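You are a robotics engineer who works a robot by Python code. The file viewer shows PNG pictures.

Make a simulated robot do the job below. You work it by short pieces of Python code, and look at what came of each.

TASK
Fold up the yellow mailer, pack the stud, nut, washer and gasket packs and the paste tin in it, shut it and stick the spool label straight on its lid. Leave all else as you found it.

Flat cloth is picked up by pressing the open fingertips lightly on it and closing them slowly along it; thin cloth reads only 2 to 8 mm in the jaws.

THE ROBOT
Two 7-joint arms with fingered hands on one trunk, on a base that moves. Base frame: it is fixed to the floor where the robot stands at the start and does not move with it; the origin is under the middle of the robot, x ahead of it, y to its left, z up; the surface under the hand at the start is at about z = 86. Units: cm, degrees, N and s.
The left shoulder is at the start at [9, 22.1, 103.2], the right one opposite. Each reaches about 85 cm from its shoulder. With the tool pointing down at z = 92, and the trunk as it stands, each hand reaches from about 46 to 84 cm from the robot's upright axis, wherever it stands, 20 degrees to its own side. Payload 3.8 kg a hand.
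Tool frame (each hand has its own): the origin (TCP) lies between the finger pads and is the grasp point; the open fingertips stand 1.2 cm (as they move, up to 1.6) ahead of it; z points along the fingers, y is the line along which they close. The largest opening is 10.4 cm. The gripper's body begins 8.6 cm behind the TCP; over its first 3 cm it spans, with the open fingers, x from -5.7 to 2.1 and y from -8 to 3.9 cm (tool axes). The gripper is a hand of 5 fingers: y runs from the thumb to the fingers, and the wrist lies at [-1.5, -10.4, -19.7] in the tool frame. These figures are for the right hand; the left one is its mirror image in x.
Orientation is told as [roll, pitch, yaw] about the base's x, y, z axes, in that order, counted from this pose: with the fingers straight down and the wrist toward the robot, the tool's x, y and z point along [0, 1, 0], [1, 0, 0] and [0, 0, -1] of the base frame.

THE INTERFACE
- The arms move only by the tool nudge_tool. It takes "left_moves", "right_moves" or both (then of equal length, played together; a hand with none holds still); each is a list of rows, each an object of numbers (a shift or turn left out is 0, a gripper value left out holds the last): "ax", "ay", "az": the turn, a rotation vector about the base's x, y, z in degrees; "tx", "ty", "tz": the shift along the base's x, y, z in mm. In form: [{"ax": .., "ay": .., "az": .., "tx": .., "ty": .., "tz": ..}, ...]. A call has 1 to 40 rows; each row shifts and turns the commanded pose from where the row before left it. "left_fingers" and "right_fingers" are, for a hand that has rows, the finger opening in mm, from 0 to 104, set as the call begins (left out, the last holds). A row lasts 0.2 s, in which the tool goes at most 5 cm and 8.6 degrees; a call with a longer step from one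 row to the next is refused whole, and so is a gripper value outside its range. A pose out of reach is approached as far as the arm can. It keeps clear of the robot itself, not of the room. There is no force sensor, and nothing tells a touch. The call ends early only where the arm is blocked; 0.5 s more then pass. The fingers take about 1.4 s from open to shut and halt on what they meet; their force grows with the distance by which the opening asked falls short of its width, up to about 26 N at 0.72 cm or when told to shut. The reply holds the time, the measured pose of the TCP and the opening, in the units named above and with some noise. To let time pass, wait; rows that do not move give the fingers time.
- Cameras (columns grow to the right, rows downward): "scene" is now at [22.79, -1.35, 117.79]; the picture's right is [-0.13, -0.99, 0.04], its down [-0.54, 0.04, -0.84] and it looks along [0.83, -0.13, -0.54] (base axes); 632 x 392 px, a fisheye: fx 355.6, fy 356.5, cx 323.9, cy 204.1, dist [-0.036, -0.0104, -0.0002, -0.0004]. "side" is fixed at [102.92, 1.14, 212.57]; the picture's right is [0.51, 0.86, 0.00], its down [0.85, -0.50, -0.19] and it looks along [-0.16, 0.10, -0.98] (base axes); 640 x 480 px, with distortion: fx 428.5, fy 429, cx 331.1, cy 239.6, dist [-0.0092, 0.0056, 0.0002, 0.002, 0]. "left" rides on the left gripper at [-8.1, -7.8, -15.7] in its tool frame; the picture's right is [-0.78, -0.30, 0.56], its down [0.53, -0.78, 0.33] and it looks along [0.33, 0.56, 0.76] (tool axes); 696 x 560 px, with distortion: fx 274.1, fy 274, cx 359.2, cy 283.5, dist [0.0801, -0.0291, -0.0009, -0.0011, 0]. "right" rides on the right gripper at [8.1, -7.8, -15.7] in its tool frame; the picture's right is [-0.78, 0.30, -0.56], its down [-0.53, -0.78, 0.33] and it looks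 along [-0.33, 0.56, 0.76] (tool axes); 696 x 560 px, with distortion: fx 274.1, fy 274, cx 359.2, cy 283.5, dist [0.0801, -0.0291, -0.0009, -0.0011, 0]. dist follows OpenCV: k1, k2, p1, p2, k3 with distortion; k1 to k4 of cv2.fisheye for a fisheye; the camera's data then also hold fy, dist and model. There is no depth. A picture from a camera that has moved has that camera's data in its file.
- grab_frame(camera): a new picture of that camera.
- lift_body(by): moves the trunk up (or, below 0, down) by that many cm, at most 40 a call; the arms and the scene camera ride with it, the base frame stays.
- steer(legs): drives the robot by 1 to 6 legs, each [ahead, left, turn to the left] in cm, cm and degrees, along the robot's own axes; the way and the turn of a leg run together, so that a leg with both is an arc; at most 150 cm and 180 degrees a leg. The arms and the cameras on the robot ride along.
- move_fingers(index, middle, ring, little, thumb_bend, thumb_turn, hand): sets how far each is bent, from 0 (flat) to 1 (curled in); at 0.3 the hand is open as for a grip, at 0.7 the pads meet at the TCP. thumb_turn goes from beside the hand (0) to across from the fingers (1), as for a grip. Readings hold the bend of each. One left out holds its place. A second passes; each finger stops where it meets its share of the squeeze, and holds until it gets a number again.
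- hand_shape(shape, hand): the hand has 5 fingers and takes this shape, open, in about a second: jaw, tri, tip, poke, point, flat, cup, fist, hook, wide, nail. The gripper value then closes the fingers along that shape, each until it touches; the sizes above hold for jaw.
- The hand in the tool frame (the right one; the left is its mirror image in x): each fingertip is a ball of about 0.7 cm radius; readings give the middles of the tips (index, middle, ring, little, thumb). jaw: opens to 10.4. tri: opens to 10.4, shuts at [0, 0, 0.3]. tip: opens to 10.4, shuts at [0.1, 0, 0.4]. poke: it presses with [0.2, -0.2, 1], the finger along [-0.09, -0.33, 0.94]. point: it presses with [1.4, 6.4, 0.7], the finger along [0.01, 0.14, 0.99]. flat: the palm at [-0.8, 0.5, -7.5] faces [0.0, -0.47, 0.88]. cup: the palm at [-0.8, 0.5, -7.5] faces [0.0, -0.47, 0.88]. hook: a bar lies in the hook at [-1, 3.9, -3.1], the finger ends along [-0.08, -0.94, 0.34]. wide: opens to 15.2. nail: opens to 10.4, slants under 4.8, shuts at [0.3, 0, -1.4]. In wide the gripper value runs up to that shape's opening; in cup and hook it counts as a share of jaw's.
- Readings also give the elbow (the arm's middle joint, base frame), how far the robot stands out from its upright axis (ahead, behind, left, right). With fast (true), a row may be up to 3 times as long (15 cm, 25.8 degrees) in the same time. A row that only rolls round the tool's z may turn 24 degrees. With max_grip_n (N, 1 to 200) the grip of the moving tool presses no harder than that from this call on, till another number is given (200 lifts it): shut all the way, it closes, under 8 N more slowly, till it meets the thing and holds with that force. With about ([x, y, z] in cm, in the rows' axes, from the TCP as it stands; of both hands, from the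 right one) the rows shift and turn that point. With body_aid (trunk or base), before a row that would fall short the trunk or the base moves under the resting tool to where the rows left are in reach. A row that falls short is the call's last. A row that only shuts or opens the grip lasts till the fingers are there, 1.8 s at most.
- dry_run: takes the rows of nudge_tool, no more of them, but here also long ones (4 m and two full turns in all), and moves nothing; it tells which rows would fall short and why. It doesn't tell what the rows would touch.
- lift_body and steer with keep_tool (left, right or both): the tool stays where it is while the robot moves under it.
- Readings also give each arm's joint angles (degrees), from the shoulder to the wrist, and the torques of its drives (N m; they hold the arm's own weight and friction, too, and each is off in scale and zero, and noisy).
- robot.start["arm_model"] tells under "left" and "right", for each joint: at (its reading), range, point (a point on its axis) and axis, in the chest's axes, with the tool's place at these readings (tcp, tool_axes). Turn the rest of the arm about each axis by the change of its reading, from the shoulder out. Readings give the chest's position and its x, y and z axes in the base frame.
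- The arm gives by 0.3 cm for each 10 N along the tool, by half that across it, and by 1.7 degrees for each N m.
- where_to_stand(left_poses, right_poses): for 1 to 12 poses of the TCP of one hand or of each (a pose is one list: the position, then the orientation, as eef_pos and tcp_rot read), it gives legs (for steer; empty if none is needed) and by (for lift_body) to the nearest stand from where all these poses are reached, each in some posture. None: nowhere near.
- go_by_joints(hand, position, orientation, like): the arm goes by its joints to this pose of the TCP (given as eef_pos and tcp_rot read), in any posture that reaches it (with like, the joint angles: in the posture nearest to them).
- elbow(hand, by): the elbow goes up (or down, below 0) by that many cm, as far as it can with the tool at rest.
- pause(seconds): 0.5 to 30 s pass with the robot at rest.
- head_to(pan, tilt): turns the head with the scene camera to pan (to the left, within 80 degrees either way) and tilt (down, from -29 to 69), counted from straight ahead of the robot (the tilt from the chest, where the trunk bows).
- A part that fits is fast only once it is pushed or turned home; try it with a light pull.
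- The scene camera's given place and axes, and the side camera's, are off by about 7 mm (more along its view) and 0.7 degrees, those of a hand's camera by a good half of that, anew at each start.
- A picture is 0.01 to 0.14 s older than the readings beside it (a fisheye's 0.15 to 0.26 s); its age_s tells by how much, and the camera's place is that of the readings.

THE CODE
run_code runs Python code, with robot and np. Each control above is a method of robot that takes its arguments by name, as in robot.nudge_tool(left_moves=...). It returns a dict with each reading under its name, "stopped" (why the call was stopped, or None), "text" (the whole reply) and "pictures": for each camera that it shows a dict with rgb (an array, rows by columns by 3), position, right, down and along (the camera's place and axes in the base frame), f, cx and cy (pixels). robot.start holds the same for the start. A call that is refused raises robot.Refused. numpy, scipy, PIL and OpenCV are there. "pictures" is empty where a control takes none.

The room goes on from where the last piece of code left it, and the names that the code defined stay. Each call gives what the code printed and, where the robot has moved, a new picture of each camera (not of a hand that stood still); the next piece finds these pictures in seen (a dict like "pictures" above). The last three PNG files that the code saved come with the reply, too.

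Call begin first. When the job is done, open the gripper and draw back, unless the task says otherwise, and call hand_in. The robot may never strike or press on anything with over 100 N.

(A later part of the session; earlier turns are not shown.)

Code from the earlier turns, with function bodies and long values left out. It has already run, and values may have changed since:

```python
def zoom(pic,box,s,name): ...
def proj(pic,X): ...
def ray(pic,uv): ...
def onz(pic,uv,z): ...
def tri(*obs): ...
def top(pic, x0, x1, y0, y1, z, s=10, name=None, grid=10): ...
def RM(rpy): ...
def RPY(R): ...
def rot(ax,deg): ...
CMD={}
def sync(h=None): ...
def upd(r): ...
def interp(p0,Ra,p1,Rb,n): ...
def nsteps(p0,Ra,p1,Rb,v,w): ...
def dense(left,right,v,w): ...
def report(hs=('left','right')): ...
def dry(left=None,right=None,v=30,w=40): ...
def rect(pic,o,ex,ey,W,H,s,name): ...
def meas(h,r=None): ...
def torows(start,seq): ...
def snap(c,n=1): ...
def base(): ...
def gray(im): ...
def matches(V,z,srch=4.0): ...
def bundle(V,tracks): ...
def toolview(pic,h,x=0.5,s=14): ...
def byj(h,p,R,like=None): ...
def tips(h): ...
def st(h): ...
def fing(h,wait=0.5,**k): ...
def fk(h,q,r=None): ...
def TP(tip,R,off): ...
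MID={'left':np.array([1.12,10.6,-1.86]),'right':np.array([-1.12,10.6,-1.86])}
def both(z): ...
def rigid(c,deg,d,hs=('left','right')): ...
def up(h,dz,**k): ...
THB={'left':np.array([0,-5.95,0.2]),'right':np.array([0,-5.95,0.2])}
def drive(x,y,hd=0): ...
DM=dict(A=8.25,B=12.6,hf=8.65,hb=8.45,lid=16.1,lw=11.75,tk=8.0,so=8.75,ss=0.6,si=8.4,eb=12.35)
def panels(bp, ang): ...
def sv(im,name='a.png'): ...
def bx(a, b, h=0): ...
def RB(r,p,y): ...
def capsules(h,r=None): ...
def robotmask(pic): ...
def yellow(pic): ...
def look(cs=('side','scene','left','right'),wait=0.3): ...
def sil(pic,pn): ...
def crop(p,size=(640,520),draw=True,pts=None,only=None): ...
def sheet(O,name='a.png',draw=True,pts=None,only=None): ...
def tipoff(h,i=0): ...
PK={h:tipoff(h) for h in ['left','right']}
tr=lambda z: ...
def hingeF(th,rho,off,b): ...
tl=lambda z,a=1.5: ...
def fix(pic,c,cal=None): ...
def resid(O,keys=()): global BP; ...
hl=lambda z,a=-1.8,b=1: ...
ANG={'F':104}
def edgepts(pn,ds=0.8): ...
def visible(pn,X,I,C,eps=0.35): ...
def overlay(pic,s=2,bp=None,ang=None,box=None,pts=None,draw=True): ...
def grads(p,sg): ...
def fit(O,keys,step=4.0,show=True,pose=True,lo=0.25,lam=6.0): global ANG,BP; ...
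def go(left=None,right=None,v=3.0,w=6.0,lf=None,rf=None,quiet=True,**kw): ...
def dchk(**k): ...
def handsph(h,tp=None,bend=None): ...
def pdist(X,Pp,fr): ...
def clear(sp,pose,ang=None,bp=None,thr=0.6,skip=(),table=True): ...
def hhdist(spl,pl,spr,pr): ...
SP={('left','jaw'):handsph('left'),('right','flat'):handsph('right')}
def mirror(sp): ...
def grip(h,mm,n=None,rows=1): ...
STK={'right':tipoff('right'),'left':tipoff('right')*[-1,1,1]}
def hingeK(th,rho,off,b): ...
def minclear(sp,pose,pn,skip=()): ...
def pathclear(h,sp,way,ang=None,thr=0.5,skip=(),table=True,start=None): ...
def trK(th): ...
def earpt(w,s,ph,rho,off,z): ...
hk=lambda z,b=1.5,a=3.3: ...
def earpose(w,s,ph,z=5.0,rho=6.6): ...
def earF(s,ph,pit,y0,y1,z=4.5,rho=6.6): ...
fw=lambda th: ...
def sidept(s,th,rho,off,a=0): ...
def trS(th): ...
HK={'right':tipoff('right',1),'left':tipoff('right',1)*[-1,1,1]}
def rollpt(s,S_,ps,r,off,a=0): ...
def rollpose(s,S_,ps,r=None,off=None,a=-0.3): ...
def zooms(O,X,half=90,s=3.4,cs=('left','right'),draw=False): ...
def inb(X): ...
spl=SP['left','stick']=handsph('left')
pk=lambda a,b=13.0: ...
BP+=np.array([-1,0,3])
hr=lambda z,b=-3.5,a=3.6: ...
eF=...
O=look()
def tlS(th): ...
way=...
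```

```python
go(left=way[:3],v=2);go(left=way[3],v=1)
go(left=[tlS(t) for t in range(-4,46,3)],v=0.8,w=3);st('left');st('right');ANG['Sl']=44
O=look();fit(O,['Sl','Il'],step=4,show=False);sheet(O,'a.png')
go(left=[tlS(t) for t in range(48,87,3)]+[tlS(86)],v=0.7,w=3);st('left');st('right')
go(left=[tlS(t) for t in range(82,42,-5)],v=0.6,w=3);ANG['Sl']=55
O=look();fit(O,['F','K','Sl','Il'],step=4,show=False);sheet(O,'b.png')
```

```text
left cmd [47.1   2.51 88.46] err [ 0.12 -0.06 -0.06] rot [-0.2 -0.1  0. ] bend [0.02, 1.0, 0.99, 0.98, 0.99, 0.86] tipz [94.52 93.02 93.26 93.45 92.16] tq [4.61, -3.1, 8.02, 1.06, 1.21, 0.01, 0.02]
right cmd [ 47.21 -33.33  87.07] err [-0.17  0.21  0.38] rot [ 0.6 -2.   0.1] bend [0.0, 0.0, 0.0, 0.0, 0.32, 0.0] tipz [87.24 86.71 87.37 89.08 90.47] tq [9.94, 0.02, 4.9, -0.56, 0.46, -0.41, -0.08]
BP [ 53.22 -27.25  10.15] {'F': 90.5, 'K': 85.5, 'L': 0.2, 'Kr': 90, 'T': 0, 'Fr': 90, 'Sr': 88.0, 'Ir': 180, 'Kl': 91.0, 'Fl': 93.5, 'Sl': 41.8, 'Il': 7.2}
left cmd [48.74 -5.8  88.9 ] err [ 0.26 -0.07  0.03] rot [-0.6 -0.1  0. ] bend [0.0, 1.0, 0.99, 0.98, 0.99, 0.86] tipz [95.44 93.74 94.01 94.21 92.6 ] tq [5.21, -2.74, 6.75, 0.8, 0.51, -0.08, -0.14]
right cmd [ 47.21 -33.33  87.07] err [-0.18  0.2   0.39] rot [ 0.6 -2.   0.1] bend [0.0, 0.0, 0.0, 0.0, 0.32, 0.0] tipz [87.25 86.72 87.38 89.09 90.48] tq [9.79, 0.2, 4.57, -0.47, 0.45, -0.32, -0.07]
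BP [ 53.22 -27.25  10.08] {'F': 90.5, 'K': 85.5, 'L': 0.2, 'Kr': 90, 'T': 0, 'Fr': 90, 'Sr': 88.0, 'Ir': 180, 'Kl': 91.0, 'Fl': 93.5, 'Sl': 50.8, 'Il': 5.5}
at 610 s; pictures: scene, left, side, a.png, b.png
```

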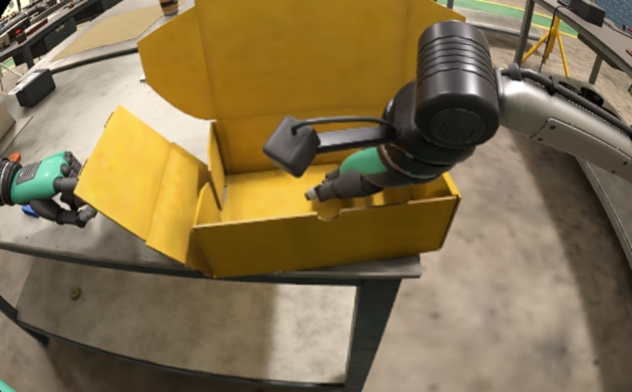

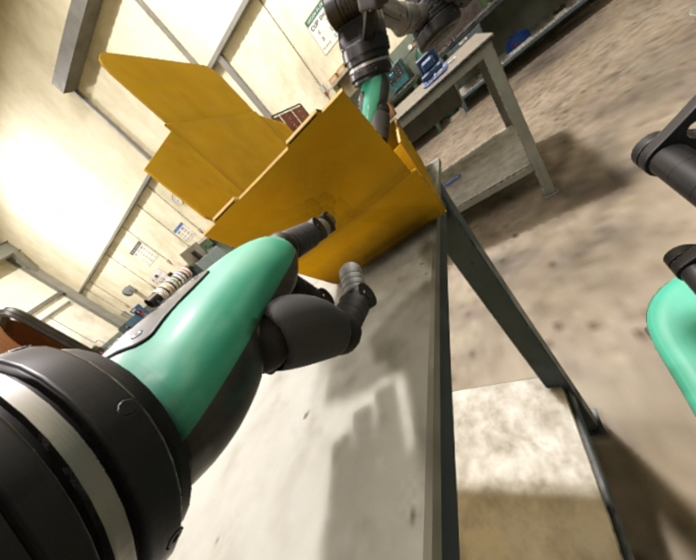

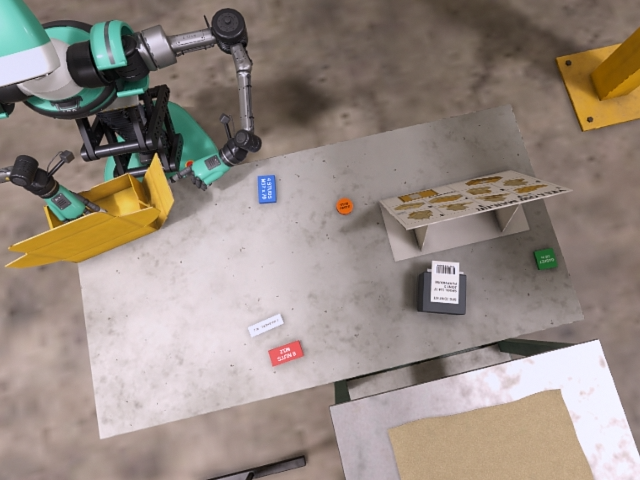

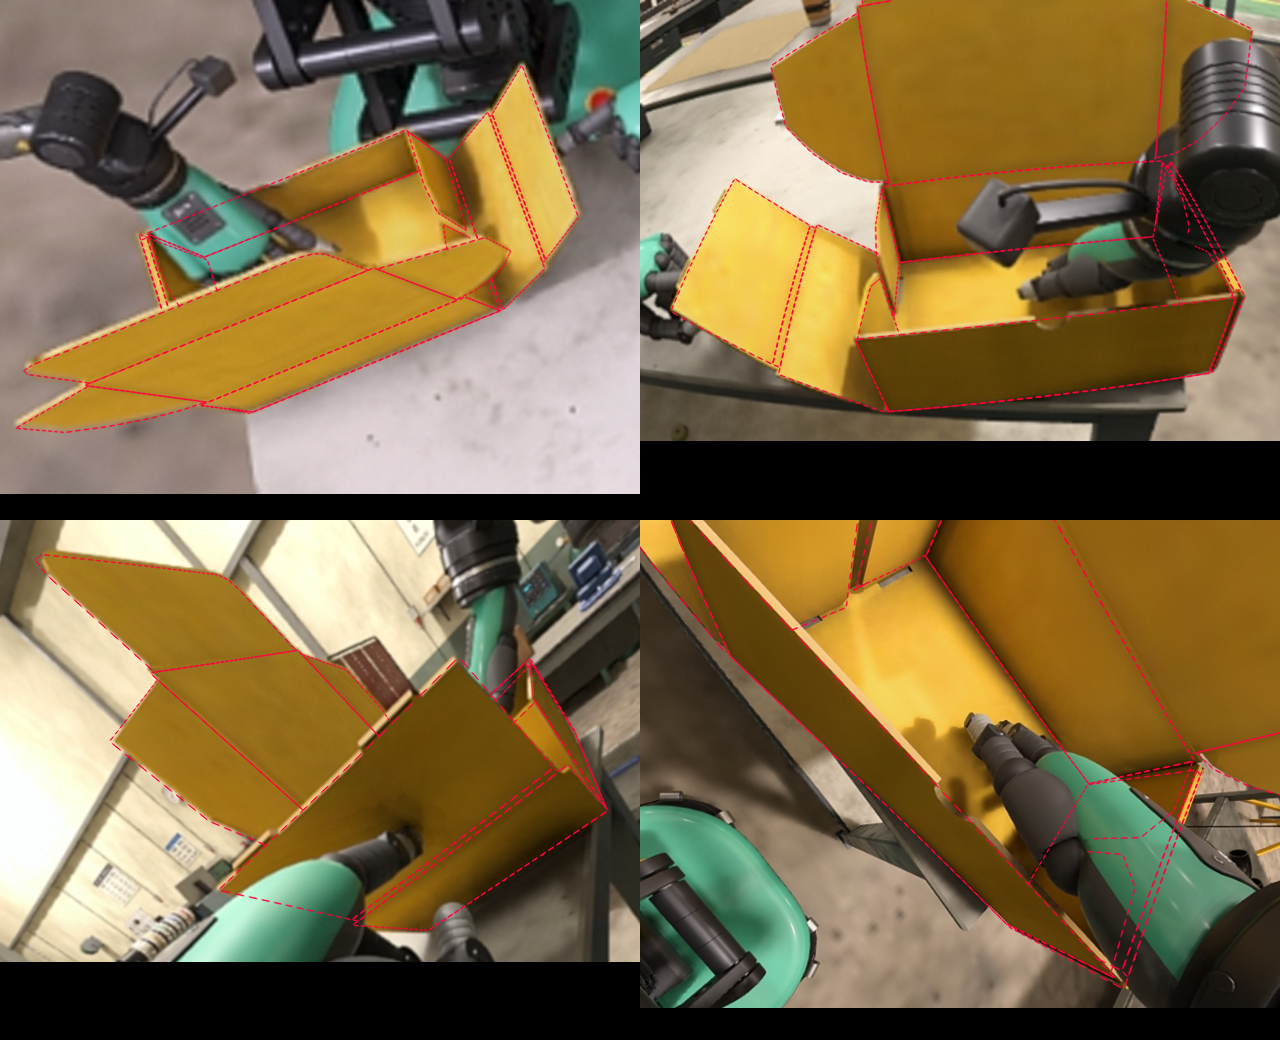

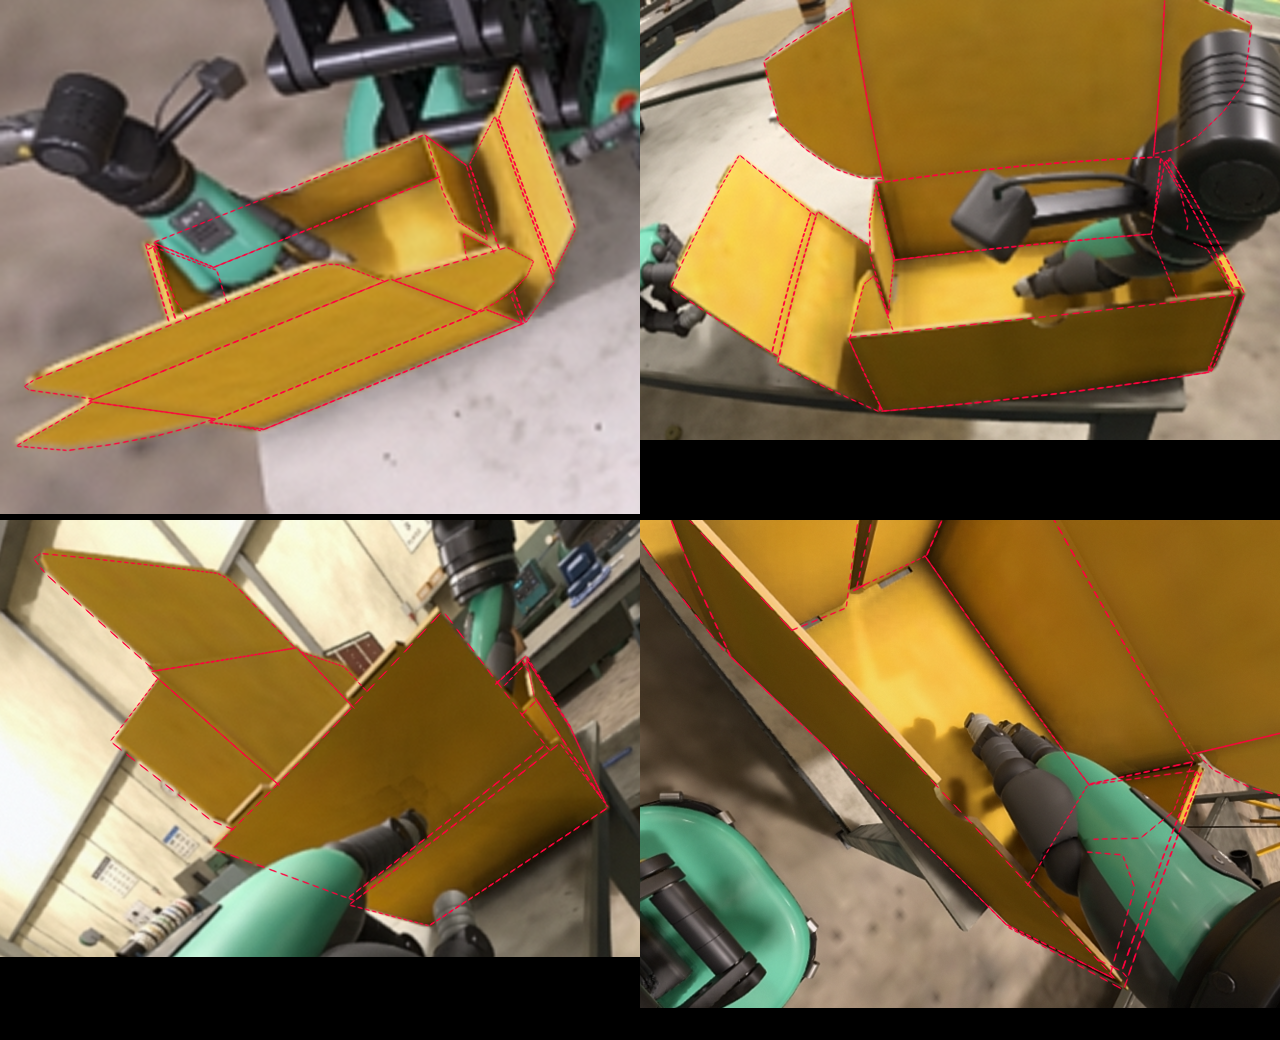

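```python
import inspect
report()
print(BP, ANG)
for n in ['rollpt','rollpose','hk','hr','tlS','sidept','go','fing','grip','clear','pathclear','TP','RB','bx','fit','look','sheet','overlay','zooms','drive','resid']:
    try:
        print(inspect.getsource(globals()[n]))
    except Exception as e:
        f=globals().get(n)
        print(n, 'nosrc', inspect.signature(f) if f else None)
print(DM)
```

```text
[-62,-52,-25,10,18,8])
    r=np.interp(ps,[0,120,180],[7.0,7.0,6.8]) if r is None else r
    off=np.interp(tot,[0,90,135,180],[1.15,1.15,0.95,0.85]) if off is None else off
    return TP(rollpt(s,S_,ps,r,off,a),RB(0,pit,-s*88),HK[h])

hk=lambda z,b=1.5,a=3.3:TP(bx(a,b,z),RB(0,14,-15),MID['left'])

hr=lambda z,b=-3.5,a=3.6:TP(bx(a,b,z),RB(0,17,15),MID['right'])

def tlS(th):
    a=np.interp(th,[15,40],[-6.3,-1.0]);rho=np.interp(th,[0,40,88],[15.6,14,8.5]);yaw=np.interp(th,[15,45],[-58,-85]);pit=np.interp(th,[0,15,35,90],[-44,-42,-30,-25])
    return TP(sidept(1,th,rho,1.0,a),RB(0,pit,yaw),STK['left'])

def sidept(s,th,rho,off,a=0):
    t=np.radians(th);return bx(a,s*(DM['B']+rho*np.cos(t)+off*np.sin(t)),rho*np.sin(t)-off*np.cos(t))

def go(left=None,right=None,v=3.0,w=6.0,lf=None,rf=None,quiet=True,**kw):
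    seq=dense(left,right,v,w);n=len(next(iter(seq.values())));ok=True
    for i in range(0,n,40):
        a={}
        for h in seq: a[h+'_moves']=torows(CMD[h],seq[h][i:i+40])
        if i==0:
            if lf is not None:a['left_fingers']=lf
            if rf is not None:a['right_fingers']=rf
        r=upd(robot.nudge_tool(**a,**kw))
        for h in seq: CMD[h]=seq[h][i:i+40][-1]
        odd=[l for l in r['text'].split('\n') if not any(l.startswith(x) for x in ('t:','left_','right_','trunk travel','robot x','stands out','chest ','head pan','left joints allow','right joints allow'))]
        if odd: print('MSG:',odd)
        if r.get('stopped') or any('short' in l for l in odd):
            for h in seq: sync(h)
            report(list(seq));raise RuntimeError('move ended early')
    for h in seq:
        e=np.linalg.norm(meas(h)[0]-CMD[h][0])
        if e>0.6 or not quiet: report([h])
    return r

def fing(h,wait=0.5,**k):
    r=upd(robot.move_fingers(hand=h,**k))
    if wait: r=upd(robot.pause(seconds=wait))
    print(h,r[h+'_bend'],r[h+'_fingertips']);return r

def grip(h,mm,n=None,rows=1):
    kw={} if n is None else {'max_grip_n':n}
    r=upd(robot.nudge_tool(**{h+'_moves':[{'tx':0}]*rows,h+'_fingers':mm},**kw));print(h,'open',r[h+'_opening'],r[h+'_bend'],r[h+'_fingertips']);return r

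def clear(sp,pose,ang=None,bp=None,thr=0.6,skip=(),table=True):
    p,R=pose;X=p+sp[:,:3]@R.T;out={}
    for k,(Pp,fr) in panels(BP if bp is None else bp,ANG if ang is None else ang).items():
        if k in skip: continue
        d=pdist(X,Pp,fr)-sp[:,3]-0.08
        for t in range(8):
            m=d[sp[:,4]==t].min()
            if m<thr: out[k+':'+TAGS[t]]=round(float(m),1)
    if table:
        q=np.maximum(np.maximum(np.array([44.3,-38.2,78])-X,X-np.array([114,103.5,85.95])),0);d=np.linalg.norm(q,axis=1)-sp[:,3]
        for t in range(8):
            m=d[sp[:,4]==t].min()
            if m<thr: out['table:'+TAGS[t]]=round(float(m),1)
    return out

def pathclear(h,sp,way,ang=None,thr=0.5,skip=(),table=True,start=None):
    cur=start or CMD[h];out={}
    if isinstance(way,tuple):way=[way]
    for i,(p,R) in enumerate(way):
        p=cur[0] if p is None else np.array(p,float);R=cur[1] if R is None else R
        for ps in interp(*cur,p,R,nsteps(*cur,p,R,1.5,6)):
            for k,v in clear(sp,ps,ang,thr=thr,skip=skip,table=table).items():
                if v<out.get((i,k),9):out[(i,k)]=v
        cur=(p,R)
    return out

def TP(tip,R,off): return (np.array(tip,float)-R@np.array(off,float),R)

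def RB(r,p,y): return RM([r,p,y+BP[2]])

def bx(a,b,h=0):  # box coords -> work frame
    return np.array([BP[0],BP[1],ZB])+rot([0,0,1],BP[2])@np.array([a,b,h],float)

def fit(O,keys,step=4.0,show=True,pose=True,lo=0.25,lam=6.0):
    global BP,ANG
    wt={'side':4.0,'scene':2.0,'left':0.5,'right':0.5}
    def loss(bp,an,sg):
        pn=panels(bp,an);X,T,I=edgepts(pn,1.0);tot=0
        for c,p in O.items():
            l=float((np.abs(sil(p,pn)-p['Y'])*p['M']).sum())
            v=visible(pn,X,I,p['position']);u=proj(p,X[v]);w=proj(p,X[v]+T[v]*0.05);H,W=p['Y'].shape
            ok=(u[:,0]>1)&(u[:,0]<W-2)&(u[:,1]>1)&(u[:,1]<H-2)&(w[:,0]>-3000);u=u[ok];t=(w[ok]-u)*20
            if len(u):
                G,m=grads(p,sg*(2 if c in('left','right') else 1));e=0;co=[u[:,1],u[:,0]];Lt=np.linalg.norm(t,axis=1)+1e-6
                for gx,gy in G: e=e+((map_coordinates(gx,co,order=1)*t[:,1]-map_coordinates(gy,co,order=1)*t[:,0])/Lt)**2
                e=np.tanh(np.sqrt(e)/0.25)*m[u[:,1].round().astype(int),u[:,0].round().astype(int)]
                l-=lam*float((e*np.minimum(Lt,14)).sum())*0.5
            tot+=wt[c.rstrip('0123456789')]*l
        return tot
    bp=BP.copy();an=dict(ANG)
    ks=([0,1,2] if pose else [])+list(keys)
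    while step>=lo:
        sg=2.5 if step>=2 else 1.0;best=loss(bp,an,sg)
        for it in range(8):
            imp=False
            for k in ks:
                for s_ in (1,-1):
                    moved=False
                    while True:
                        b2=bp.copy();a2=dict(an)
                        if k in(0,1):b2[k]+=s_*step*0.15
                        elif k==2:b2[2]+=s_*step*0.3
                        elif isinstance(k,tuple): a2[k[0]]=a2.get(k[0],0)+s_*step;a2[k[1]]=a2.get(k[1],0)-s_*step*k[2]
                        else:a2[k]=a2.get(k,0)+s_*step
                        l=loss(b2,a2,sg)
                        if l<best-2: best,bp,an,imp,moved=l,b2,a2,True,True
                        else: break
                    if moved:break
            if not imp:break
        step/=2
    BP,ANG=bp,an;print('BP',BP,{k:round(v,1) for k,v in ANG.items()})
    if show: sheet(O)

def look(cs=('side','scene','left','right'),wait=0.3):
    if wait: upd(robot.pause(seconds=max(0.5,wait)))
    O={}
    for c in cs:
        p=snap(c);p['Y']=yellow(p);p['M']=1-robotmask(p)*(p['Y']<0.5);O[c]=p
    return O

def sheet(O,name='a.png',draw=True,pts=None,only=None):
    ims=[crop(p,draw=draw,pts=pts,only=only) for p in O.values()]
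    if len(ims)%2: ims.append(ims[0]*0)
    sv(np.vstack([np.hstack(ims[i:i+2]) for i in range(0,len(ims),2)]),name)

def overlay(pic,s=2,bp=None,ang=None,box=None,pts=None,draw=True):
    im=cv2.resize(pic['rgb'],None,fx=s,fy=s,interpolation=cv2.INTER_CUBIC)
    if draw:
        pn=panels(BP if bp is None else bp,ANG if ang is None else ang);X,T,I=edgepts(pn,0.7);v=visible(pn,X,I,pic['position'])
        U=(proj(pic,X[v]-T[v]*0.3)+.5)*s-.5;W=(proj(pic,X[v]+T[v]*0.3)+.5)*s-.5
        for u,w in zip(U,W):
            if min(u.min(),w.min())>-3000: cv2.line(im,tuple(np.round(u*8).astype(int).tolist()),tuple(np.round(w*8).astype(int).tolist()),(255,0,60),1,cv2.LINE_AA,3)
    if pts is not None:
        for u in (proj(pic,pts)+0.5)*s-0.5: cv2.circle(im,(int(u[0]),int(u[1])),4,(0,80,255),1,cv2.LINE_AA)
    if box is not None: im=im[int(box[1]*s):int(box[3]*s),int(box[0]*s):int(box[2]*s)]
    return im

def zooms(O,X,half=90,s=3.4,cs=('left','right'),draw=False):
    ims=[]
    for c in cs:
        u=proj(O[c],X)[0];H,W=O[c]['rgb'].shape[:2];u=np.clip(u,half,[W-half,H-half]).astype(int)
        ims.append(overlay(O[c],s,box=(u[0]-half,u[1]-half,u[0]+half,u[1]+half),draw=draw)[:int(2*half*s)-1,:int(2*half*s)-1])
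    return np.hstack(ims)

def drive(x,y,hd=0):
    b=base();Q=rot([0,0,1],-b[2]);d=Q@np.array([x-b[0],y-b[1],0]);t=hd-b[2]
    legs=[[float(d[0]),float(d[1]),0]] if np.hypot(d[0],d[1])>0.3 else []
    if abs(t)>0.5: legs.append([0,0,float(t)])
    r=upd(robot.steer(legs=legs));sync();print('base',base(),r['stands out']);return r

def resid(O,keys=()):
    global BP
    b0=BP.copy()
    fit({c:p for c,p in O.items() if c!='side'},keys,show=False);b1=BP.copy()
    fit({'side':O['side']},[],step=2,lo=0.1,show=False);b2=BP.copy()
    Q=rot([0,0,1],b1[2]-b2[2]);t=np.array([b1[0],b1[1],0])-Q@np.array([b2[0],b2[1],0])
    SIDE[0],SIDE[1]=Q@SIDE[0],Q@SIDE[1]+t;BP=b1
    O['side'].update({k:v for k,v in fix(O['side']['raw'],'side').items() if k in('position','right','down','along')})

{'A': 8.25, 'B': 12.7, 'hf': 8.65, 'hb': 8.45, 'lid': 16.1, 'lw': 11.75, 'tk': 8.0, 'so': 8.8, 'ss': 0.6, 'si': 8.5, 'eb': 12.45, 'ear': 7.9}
at 610 s; pictures: none, as the robot has not moved
```

```python
report()
print(BP, ANG)
print(HK,MID,STK,THB,PK)
O=look()
sheet(O,'a.png')
sv(overlay(O['scene'],2,draw=False),'b.png')
sv(overlay(O['side'],2,draw=False),'c.png')
```

```text
left pos [47.66  1.83 88.65] rpy [  0.2 -29.  -74.7] err [ 0.25 -0.02 -0.13] ang 0.3 open 4.87 q [116.1, 103.7, -106.6, 108.9, 151.4, -67.1, -84.6]
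right pos [ 47.06 -33.12  87.45] rpy [-0.3 14.9 24.2] err [-0.15  0.21  0.38] ang 2.1 open 0.0 q [98.7, 38.0, -76.9, 124.6, 72.3, -89.2, 58.4]
[ 53.22 -27.25  10.08] {'F': 90.5, 'K': 85.5, 'L': 0.25, 'Kr': 90, 'T': 0, 'Fr': 90, 'Sr': 88.0, 'Ir': 180, 'Kl': 91.0, 'Fl': 93.5, 'Sl': 50.75, 'Il': 5.5}
{'right': array([-1.12,  1.83,  0.41]), 'left': array([1.12, 1.83, 0.41])} {'left': array([ 1.12, 10.6 , -1.86]), 'right': array([-1.12, 10.6 , -1.86])} {'right': array([ 1.18,  9.76, -2.53]), 'left': array([-1.03,  9.29, -2.  ])} {'left': array([ 0.  , -5.95,  0.2 ]), 'right': array([ 0.  , -5.95,  0.2 ])} {'left': array([-0.2 ,  0.08,  0.3 ]), 'right': array([0.13, 0.07, 0.23])}
at 610 s; pictures: scene, side, a.png, b.png, c.png
```

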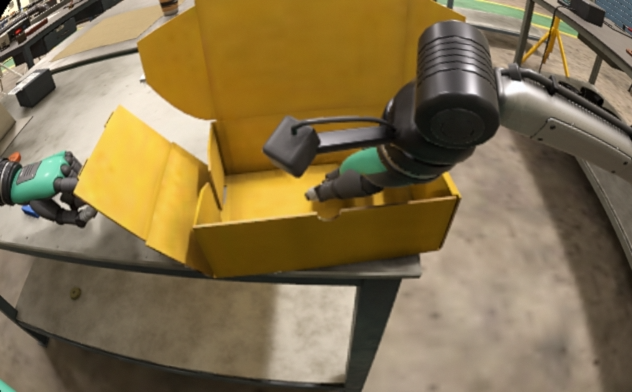

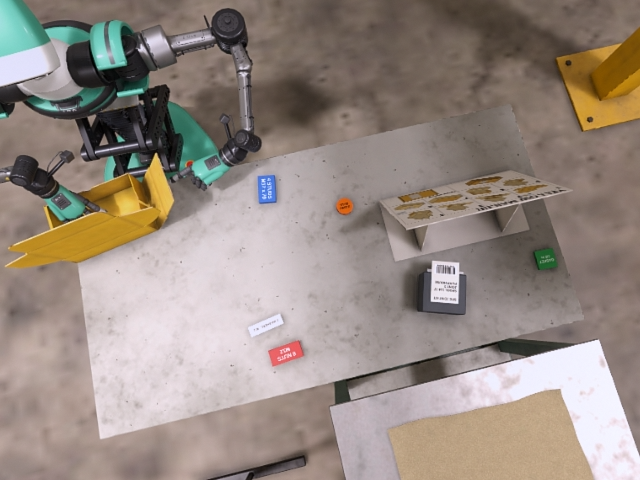

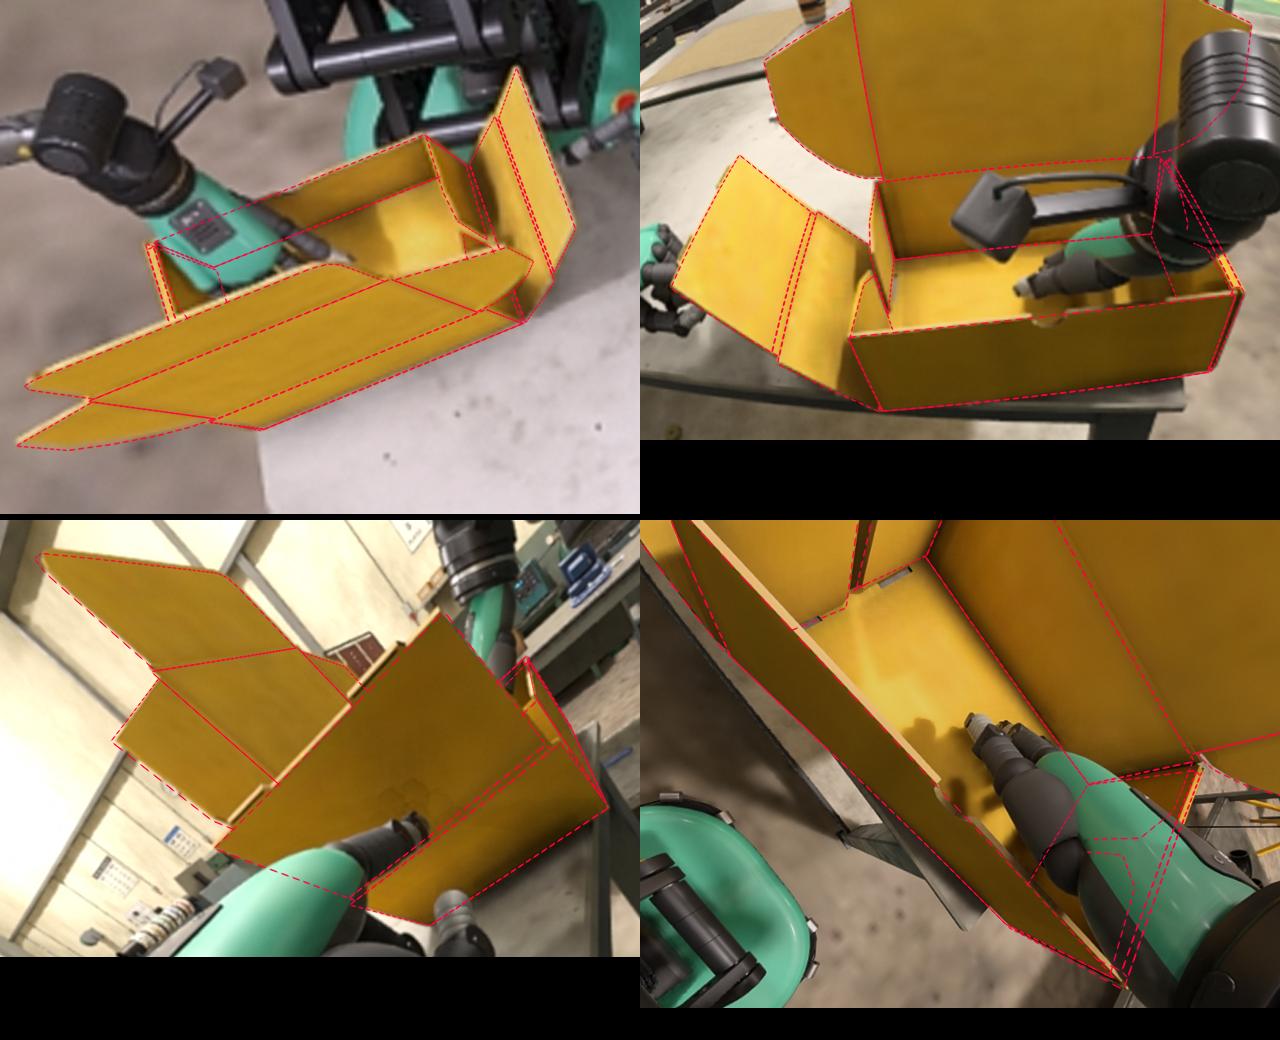

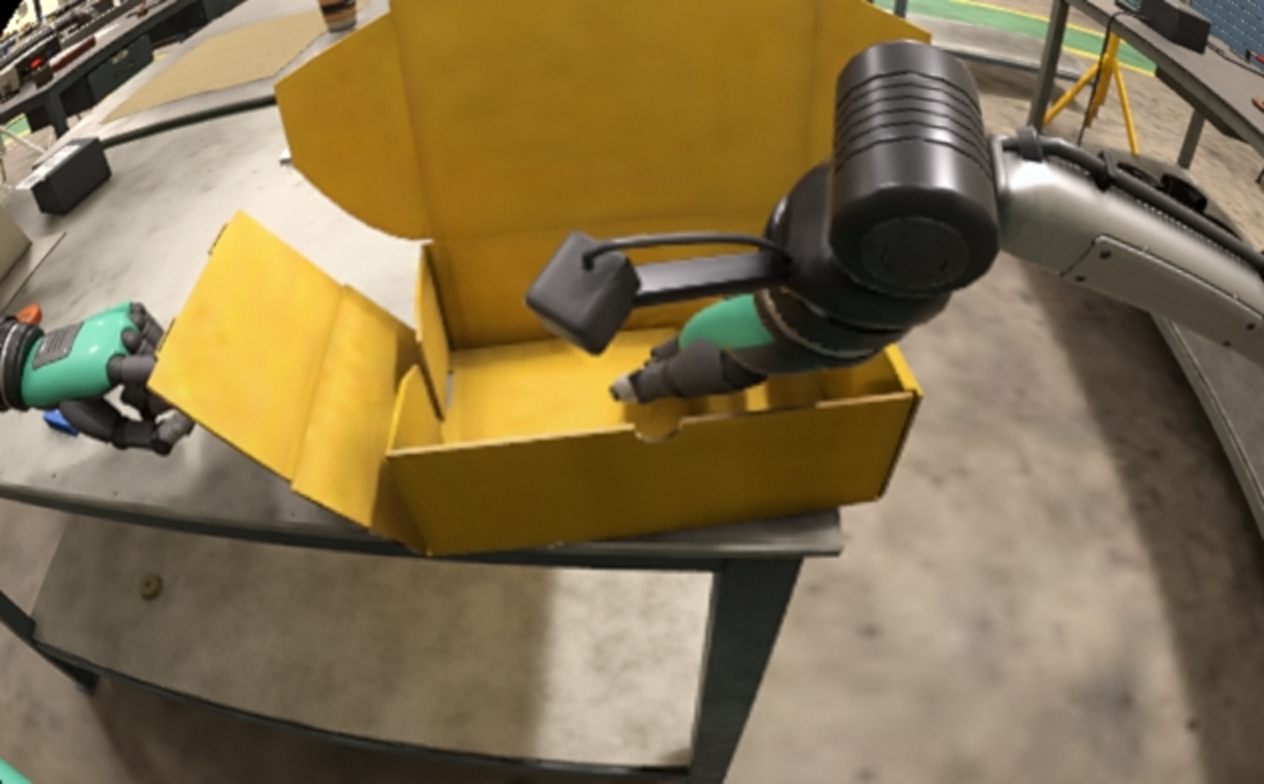

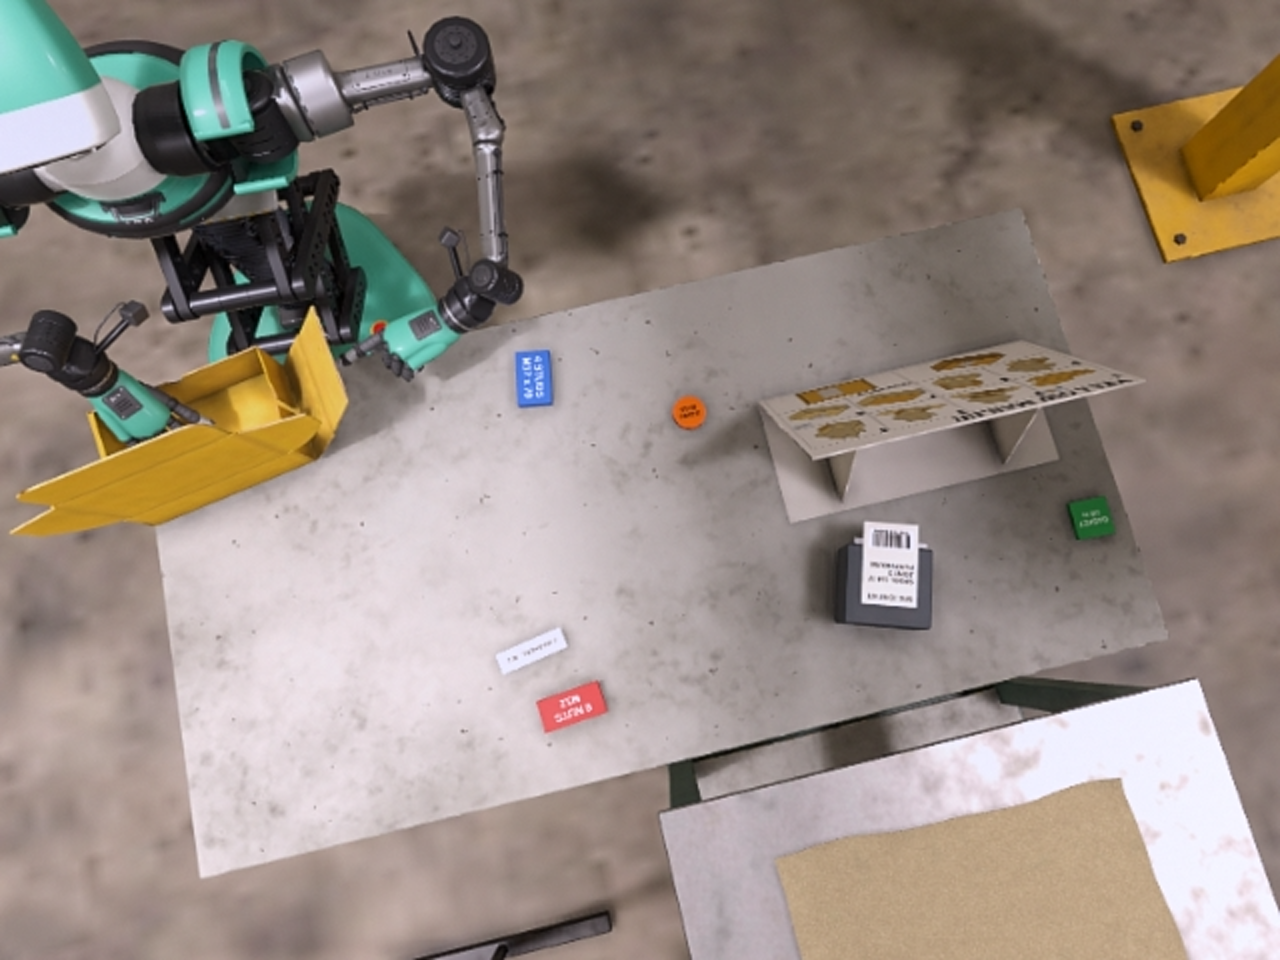

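```python
sp=SP['left','hook']
for S_,ps,off in [(42,3,2.5),(50,5,None),(65,6,None),(80,8,None),(88,10,None),(88,40,None),(88,70,None),(88,100,None),(88,130,None),(88,160,None)]:
    P=rollpose(1,S_,ps,off=off)
    ang=dict(ANG,Sl=max(S_,50.7),Il=max(ps,5.5))
    print(S_,ps,P[0].round(1),np.round(RPY(P[1])),clear(sp,P,ang,thr=0.8), 'wrist',(P[0]+P[1]@np.array([1.5,-10.4,-19.7])).round(1))
```

```text
42 3 [47.  -0.4 94.1] [  0. -62. -78.] {} wrist [43.8 21.7 94.2]
50 5 [47.4 -3.  97. ] [  0. -60. -78.] {'Il:idx': 0.6, 'Il:mid': 0.6, 'Il:ring': 0.8, 'Il:lit': 0.2} wrist [44.2 19.1 97.9]
65 6 [48.  -6.5 99.5] [ -0. -56. -78.] {'Il:idx': 0.3, 'Il:mid': 0.3, 'Il:ring': 0.6, 'Il:lit': 0.5} wrist [ 44.9  15.5 101.8]
80 8 [ 48.8 -10.7 101.1] [ -0. -52. -78.] {'Il:idx': 0.3, 'Il:mid': 0.3, 'Il:ring': 0.6} wrist [ 45.7  11.1 104.8]
88 10 [ 49.2 -13.1 101.5] [  0. -47. -78.] {'Il:idx': 0.3, 'Il:mid': 0.3, 'Il:ring': 0.6} wrist [ 46.2   8.3 107.2]
88 40 [ 49.8 -16.5 101.1] [  0. -29. -78.] {'Il:idx': 0.3, 'Il:mid': 0.3, 'Il:ring': 0.6} wrist [ 47.4   2.1 113.2]
88 70 [ 50.3 -19.2  99.2] [  0.  -7. -78.] {'Il:idx': 0.3, 'Il:mid': 0.3, 'Il:ring': 0.6} wrist [ 49.1  -6.4 117.5]
88 100 [ 50.5 -20.5  96.1] [  0.  11. -78.] {'Il:idx': 0.3, 'Il:mid': 0.3, 'Il:ring': 0.6} wrist [ 50.7 -14.  117.5]
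88 130 [ 50.4 -19.7  92.5] [ -0.  17. -78.] {'Il:idx': 0.2, 'Il:mid': 0.2, 'Il:ring': 0.4} wrist [ 50.9 -15.2 114.4]
88 160 [ 49.9 -17.   89.7] [  0.  13. -78.] {'Sl:thumb': 0.3, 'Ml:thumb': 0.3, 'Il:idx': 0.1, 'Il:mid': 0.1, 'Il:ring': 0.2, 'Il:thumb': 0.5} wrist [ 50.2 -11.1 111.3]
at 610 s; pictures: none, as the robot has not moved
```

```python
spr=handsph('right')
for S_,ps in [(88,40),(88,70),(88,100),(88,130),(88,160)]:
    print(ps,hhdist(sp,rollpose(1,S_,ps),spr,meas('right')))
Rl=CMD['left'][1]
way=[TP(bx(-1,26,5),Rl,STK['left']),TP(bx(-1,32,11),RB(0,-45,-88),STK['left'])]
print(pathclear('left',SP['left','stick'],way,thr=0.8))
dchk(left=way)
go(left=way)
upd(robot.hand_shape(shape='jaw',hand='left'))
fing('left',1.0,index=0.62,middle=0.62,ring=0.62,little=0.45,thumb_bend=0.05,thumb_turn=1.0)
way=[rollpose(1,38,3,off=3.5),rollpose(1,42,3,off=2.5)]
print(pathclear('left',sp,way,thr=1.0))
report()
```

```text
40 10.4
70 8.0
100 5.0
130 3.9
160 5.3
{(0, 'table:thumb'): 0.3}
left [0.45, 0.62, 0.62, 0.43, 0.37, 0.95] [[-0.72, 3.33, 0.77], [1.09, 1.6, 0.38], [2.67, 1.77, 0.02], [4.43, 4.45, -1.23], [-0.72, -3.3, 0.63]]
{(0, 'table:thumb'): -0.8, (1, 'table:thumb'): 0.1}
left pos [46.94  9.36 89.53] rpy [  0.5 -44.7 -78.3] err [0.37 0.02 0.46] ang 0.5 open 5.17 q [144.5, 104.3, -134.3, 87.0, 163.1, -88.3, -96.2]
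right pos [ 47.04 -33.14  87.68] rpy [-0.2 14.8 24.1] err [-0.17  0.2   0.61] ang 2.2 open 0.0 q [99.1, 37.9, -76.7, 124.6, 72.7, -89.4, 58.4]
at 616 s; pictures: scene, left, side
```

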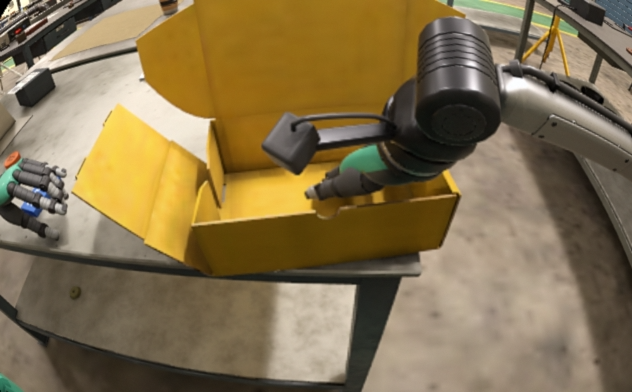

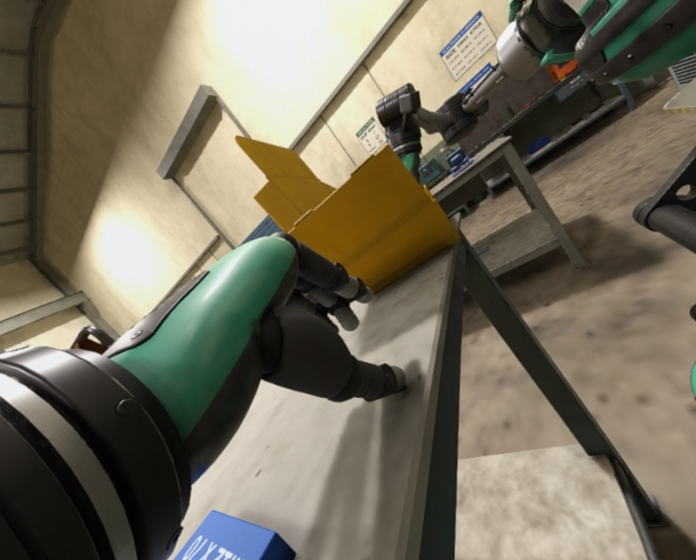

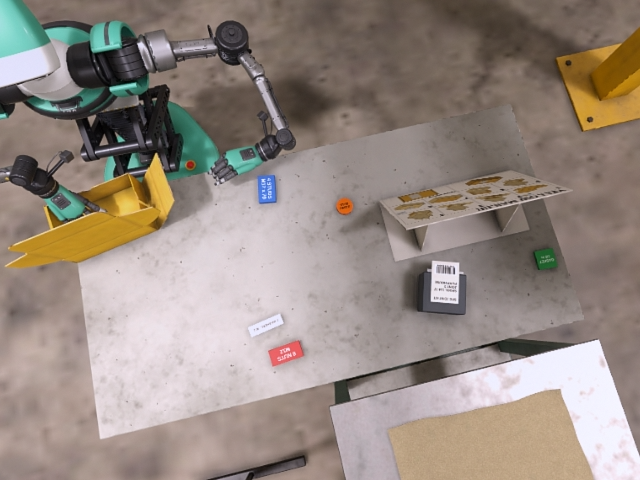

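```python
go(left=(CMD['left'][0]+[0,0,5.5],CMD['left'][1]))
fing('left',1.0,index=0.62,middle=0.62,ring=0.62,little=0.45,thumb_bend=0.05,thumb_turn=1.0)
way=[rollpose(1,41,3,off=3.5),rollpose(1,42,3,off=2.5)]
print(pathclear('left',sp,way,thr=1.0))
report()
```

```text
left [0.46, 0.62, 0.62, 0.43, 0.0, 0.97] [[-0.71, 3.26, 0.76], [1.09, 1.6, 0.38], [2.67, 1.77, 0.02], [4.43, 4.45, -1.23], [-0.11, -7.74, -0.59]]
{(0, 'table:thumb'): -0.0, (1, 'table:thumb'): 0.9}
left pos [46.86  9.28 94.36] rpy [  0.  -45.1 -77.9] err [ 0.29 -0.06 -0.21] ang 0.1 open 9.58 q [144.4, 105.3, -126.2, 89.5, 162.3, -89.1, -87.7]
right pos [ 47.16 -33.17  87.61] rpy [-0.2 14.9 24.1] err [-0.05  0.17  0.54] ang 2.1 open 0.0 q [99.2, 38.0, -76.7, 124.7, 72.7, -89.5, 58.5]
at 618 s; pictures: scene, left, side
```

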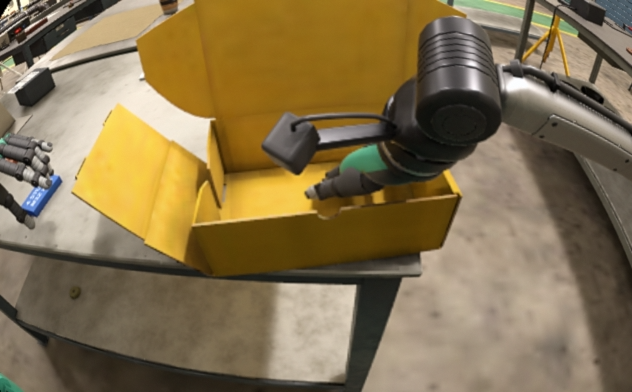

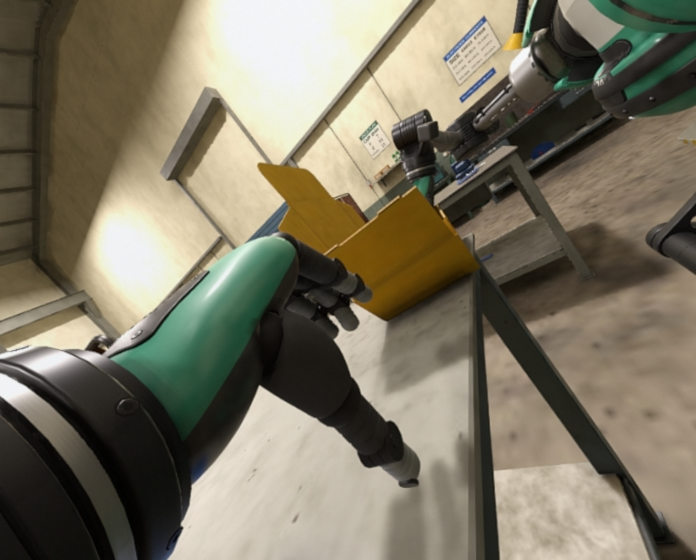

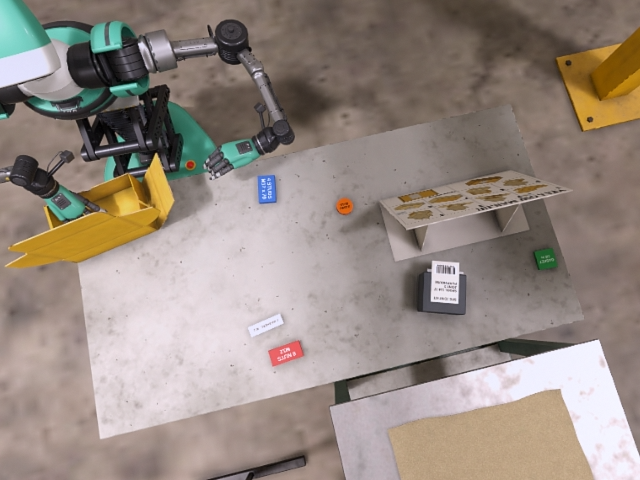

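```python
fing('left',1.0,index=0.62)
fing('left',0.5,thumb_bend=0.05)
way=[rollpose(1,45,3,off=4.5),rollpose(1,46,4,off=2.3)]
print(pathclear('left',sp,way,thr=1.0))
way2=[rollpose(1,S_,ps) for S_,ps in [(50,5),(58,5.5),(65,6),(72,7),(80,8),(87,10)]]
print(dry(left=way+way2+[rollpose(1,88,ps) for ps in (25,40,55,70,85,100,115,130,145,160)]))
```

```text
left [0.49, 0.62, 0.62, 0.43, 0.0, 0.97] [[-0.65, 2.99, 0.78], [1.09, 1.6, 0.38], [2.67, 1.77, 0.02], [4.43, 4.45, -1.23], [-0.11, -7.74, -0.59]]
left [0.49, 0.62, 0.62, 0.43, 0.0, 0.97] [[-0.65, 2.99, 0.78], [1.09, 1.6, 0.38], [2.67, 1.77, 0.02], [4.43, 4.45, -1.23], [-0.11, -7.74, -0.59]]
{(0, 'table:thumb'): 0.4}
left hand would fall short: row 1 (row 1: joint 3, 5 at its end (1 is at the shoulder); short by 0.4 cm and 1.0 degrees; another posture of the arm reaches the last pose; with body_aid the robot looks for a place from which the rows are in reach)
left fingertips at the last pose, as now bent (base frame): [[41.7, -34.0, 88.2], [43.6, -33.0, 88.9], [45.1, -33.4, 89.2], [46.5, -36.3, 89.9], [43.2, -24.0, 91.9]]
at 622 s; pictures: scene, side
```

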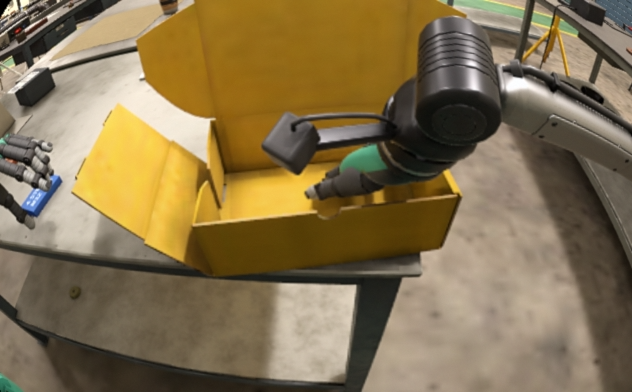

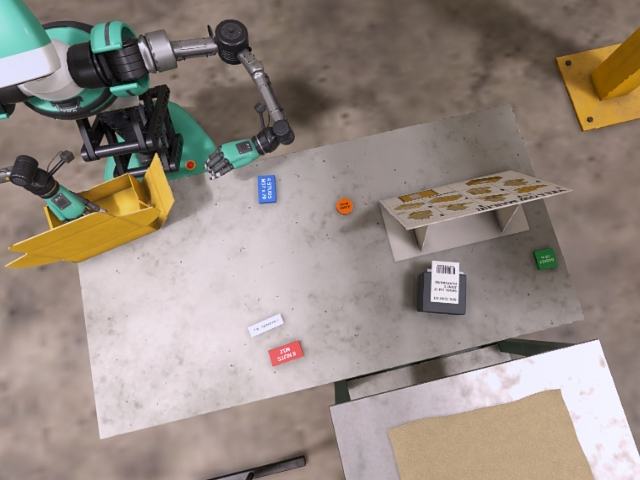

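```python
upd(robot.hand_shape(shape='jaw',hand='left'))
grip('left',104,n=200)
fing('left',1.0,index=0.62,middle=0.62,ring=0.62,little=0.45,thumb_bend=0.05,thumb_turn=1.0)
def rollpose(s,S_,ps,r=None,off=None,a=-0.3,pit=None,yaw=88):
    h='right' if s<0 else 'left';tot=S_+ps-90
    pit=np.interp(tot,[-45,0,45,90,135,180],[-50,-44,-22,10,18,8]) if pit is None else pit
    r=np.interp(ps,[0,120,180],[7.0,7.0,6.8]) if r is None else r
    off=np.interp(tot,[0,90,135,180],[1.15,1.15,0.95,0.85]) if off is None else off
    return TP(rollpt(s,S_,ps,r,off,a),RB(0,pit,-s*yaw),HK[h])
way=[rollpose(1,46,4,off=3.5)]
print(pathclear('left',sp,way,thr=1.0))
L=[(50,5),(58,5.5),(65,6),(72,7),(80,8),(87,10)]
way2=[rollpose(1,S_,ps) for S_,ps in L]
for (S_,ps),P in zip(L,way2): print(S_,clear(sp,P,dict(ANG,Sl=S_,Il=ps),thr=0.8))
print(dry(left=way+way2+[rollpose(1,88,ps) for ps in (25,40,55,70,85,100,115,130,145,160)]))
print(robot.start['arm_model']['left'])
```

```text
left open 9.75 [0.33, 0.3, 0.3, 0.3, 0.34, 0.97] [[-0.53, 5.38, 0.44], [1.13, 5.91, 0.37], [2.81, 5.99, -0.03], [4.27, 5.74, -1.92], [-0.05, -6.04, 0.15]]
left [0.49, 0.62, 0.61, 0.45, 0.02, 0.95] [[-0.77, 2.94, 0.84], [1.17, 1.73, 0.41], [2.7, 1.87, 0.08], [4.19, 4.24, -1.2], [-0.19, -7.67, -0.62]]
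{}
50 {'Il:idx': 0.3, 'Il:mid': 0.3, 'Il:ring': 0.4, 'Il:lit': 0.1}
58 {'Il:idx': 0.3, 'Il:mid': 0.3, 'Il:ring': 0.5, 'Il:lit': 0.2}
65 {'Il:idx': 0.3, 'Il:mid': 0.3, 'Il:ring': 0.5, 'Il:lit': 0.2}
72 {'Il:idx': 0.3, 'Il:mid': 0.3, 'Il:ring': 0.5, 'Il:lit': 0.4}
80 {'Il:idx': 0.3, 'Il:mid': 0.3, 'Il:ring': 0.6, 'Il:lit': 0.6}
87 {'Il:idx': 0.3, 'Il:mid': 0.3, 'Il:ring': 0.6, 'Il:lit': 0.8}
every row is in reach
left fingertips at the last pose, as now bent (base frame): [[41.7, -33.9, 88.2], [43.5, -33.1, 88.8], [45.1, -33.4, 89.1], [46.4, -36.1, 89.9], [43.1, -24.0, 91.9]]
{'at': [70.75, 93.16, -17.66, 92.81, 93.0, -89.57, 1.84], 'range': [[-66.0, 170.0], [-23.0, 147.0], [-147.0, 147.0], [2.0, 144.0], [-164.0, 164.0], [-115.0, 115.0], [-172.0, 172.0]], 'point': [[3.97, 15.2, 0.02], [3.97, 22.1, 0.02], [3.51, 30.85, 0.18], [4.22, 51.31, 2.92], [10.47, 53.92, 11.47], [23.89, 53.21, 29.26], [28.31, 53.21, 25.99]], 'axis': [[0.0, -1.0, -0.0001], [0.3294, -0.0001, 0.9442], [0.0521, -0.9985, -0.0182], [0.7984, 0.0526, -0.5998], [-0.6017, 0.0322, -0.7981], [-0.0192, -0.9995, -0.0259], [-0.8029, -0.0001, 0.5961]], 'slides': [False, False, False, False, False, False, False], 'tcp': [39.48, 51.71, 13.29], 'tool_axes': [[0.0001, 1.0, 0.0002], [0.9593, -0.0001, 0.2825], [0.2825, 0.0002, -0.9593]]}
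at 626 s; pictures: scene, side
```

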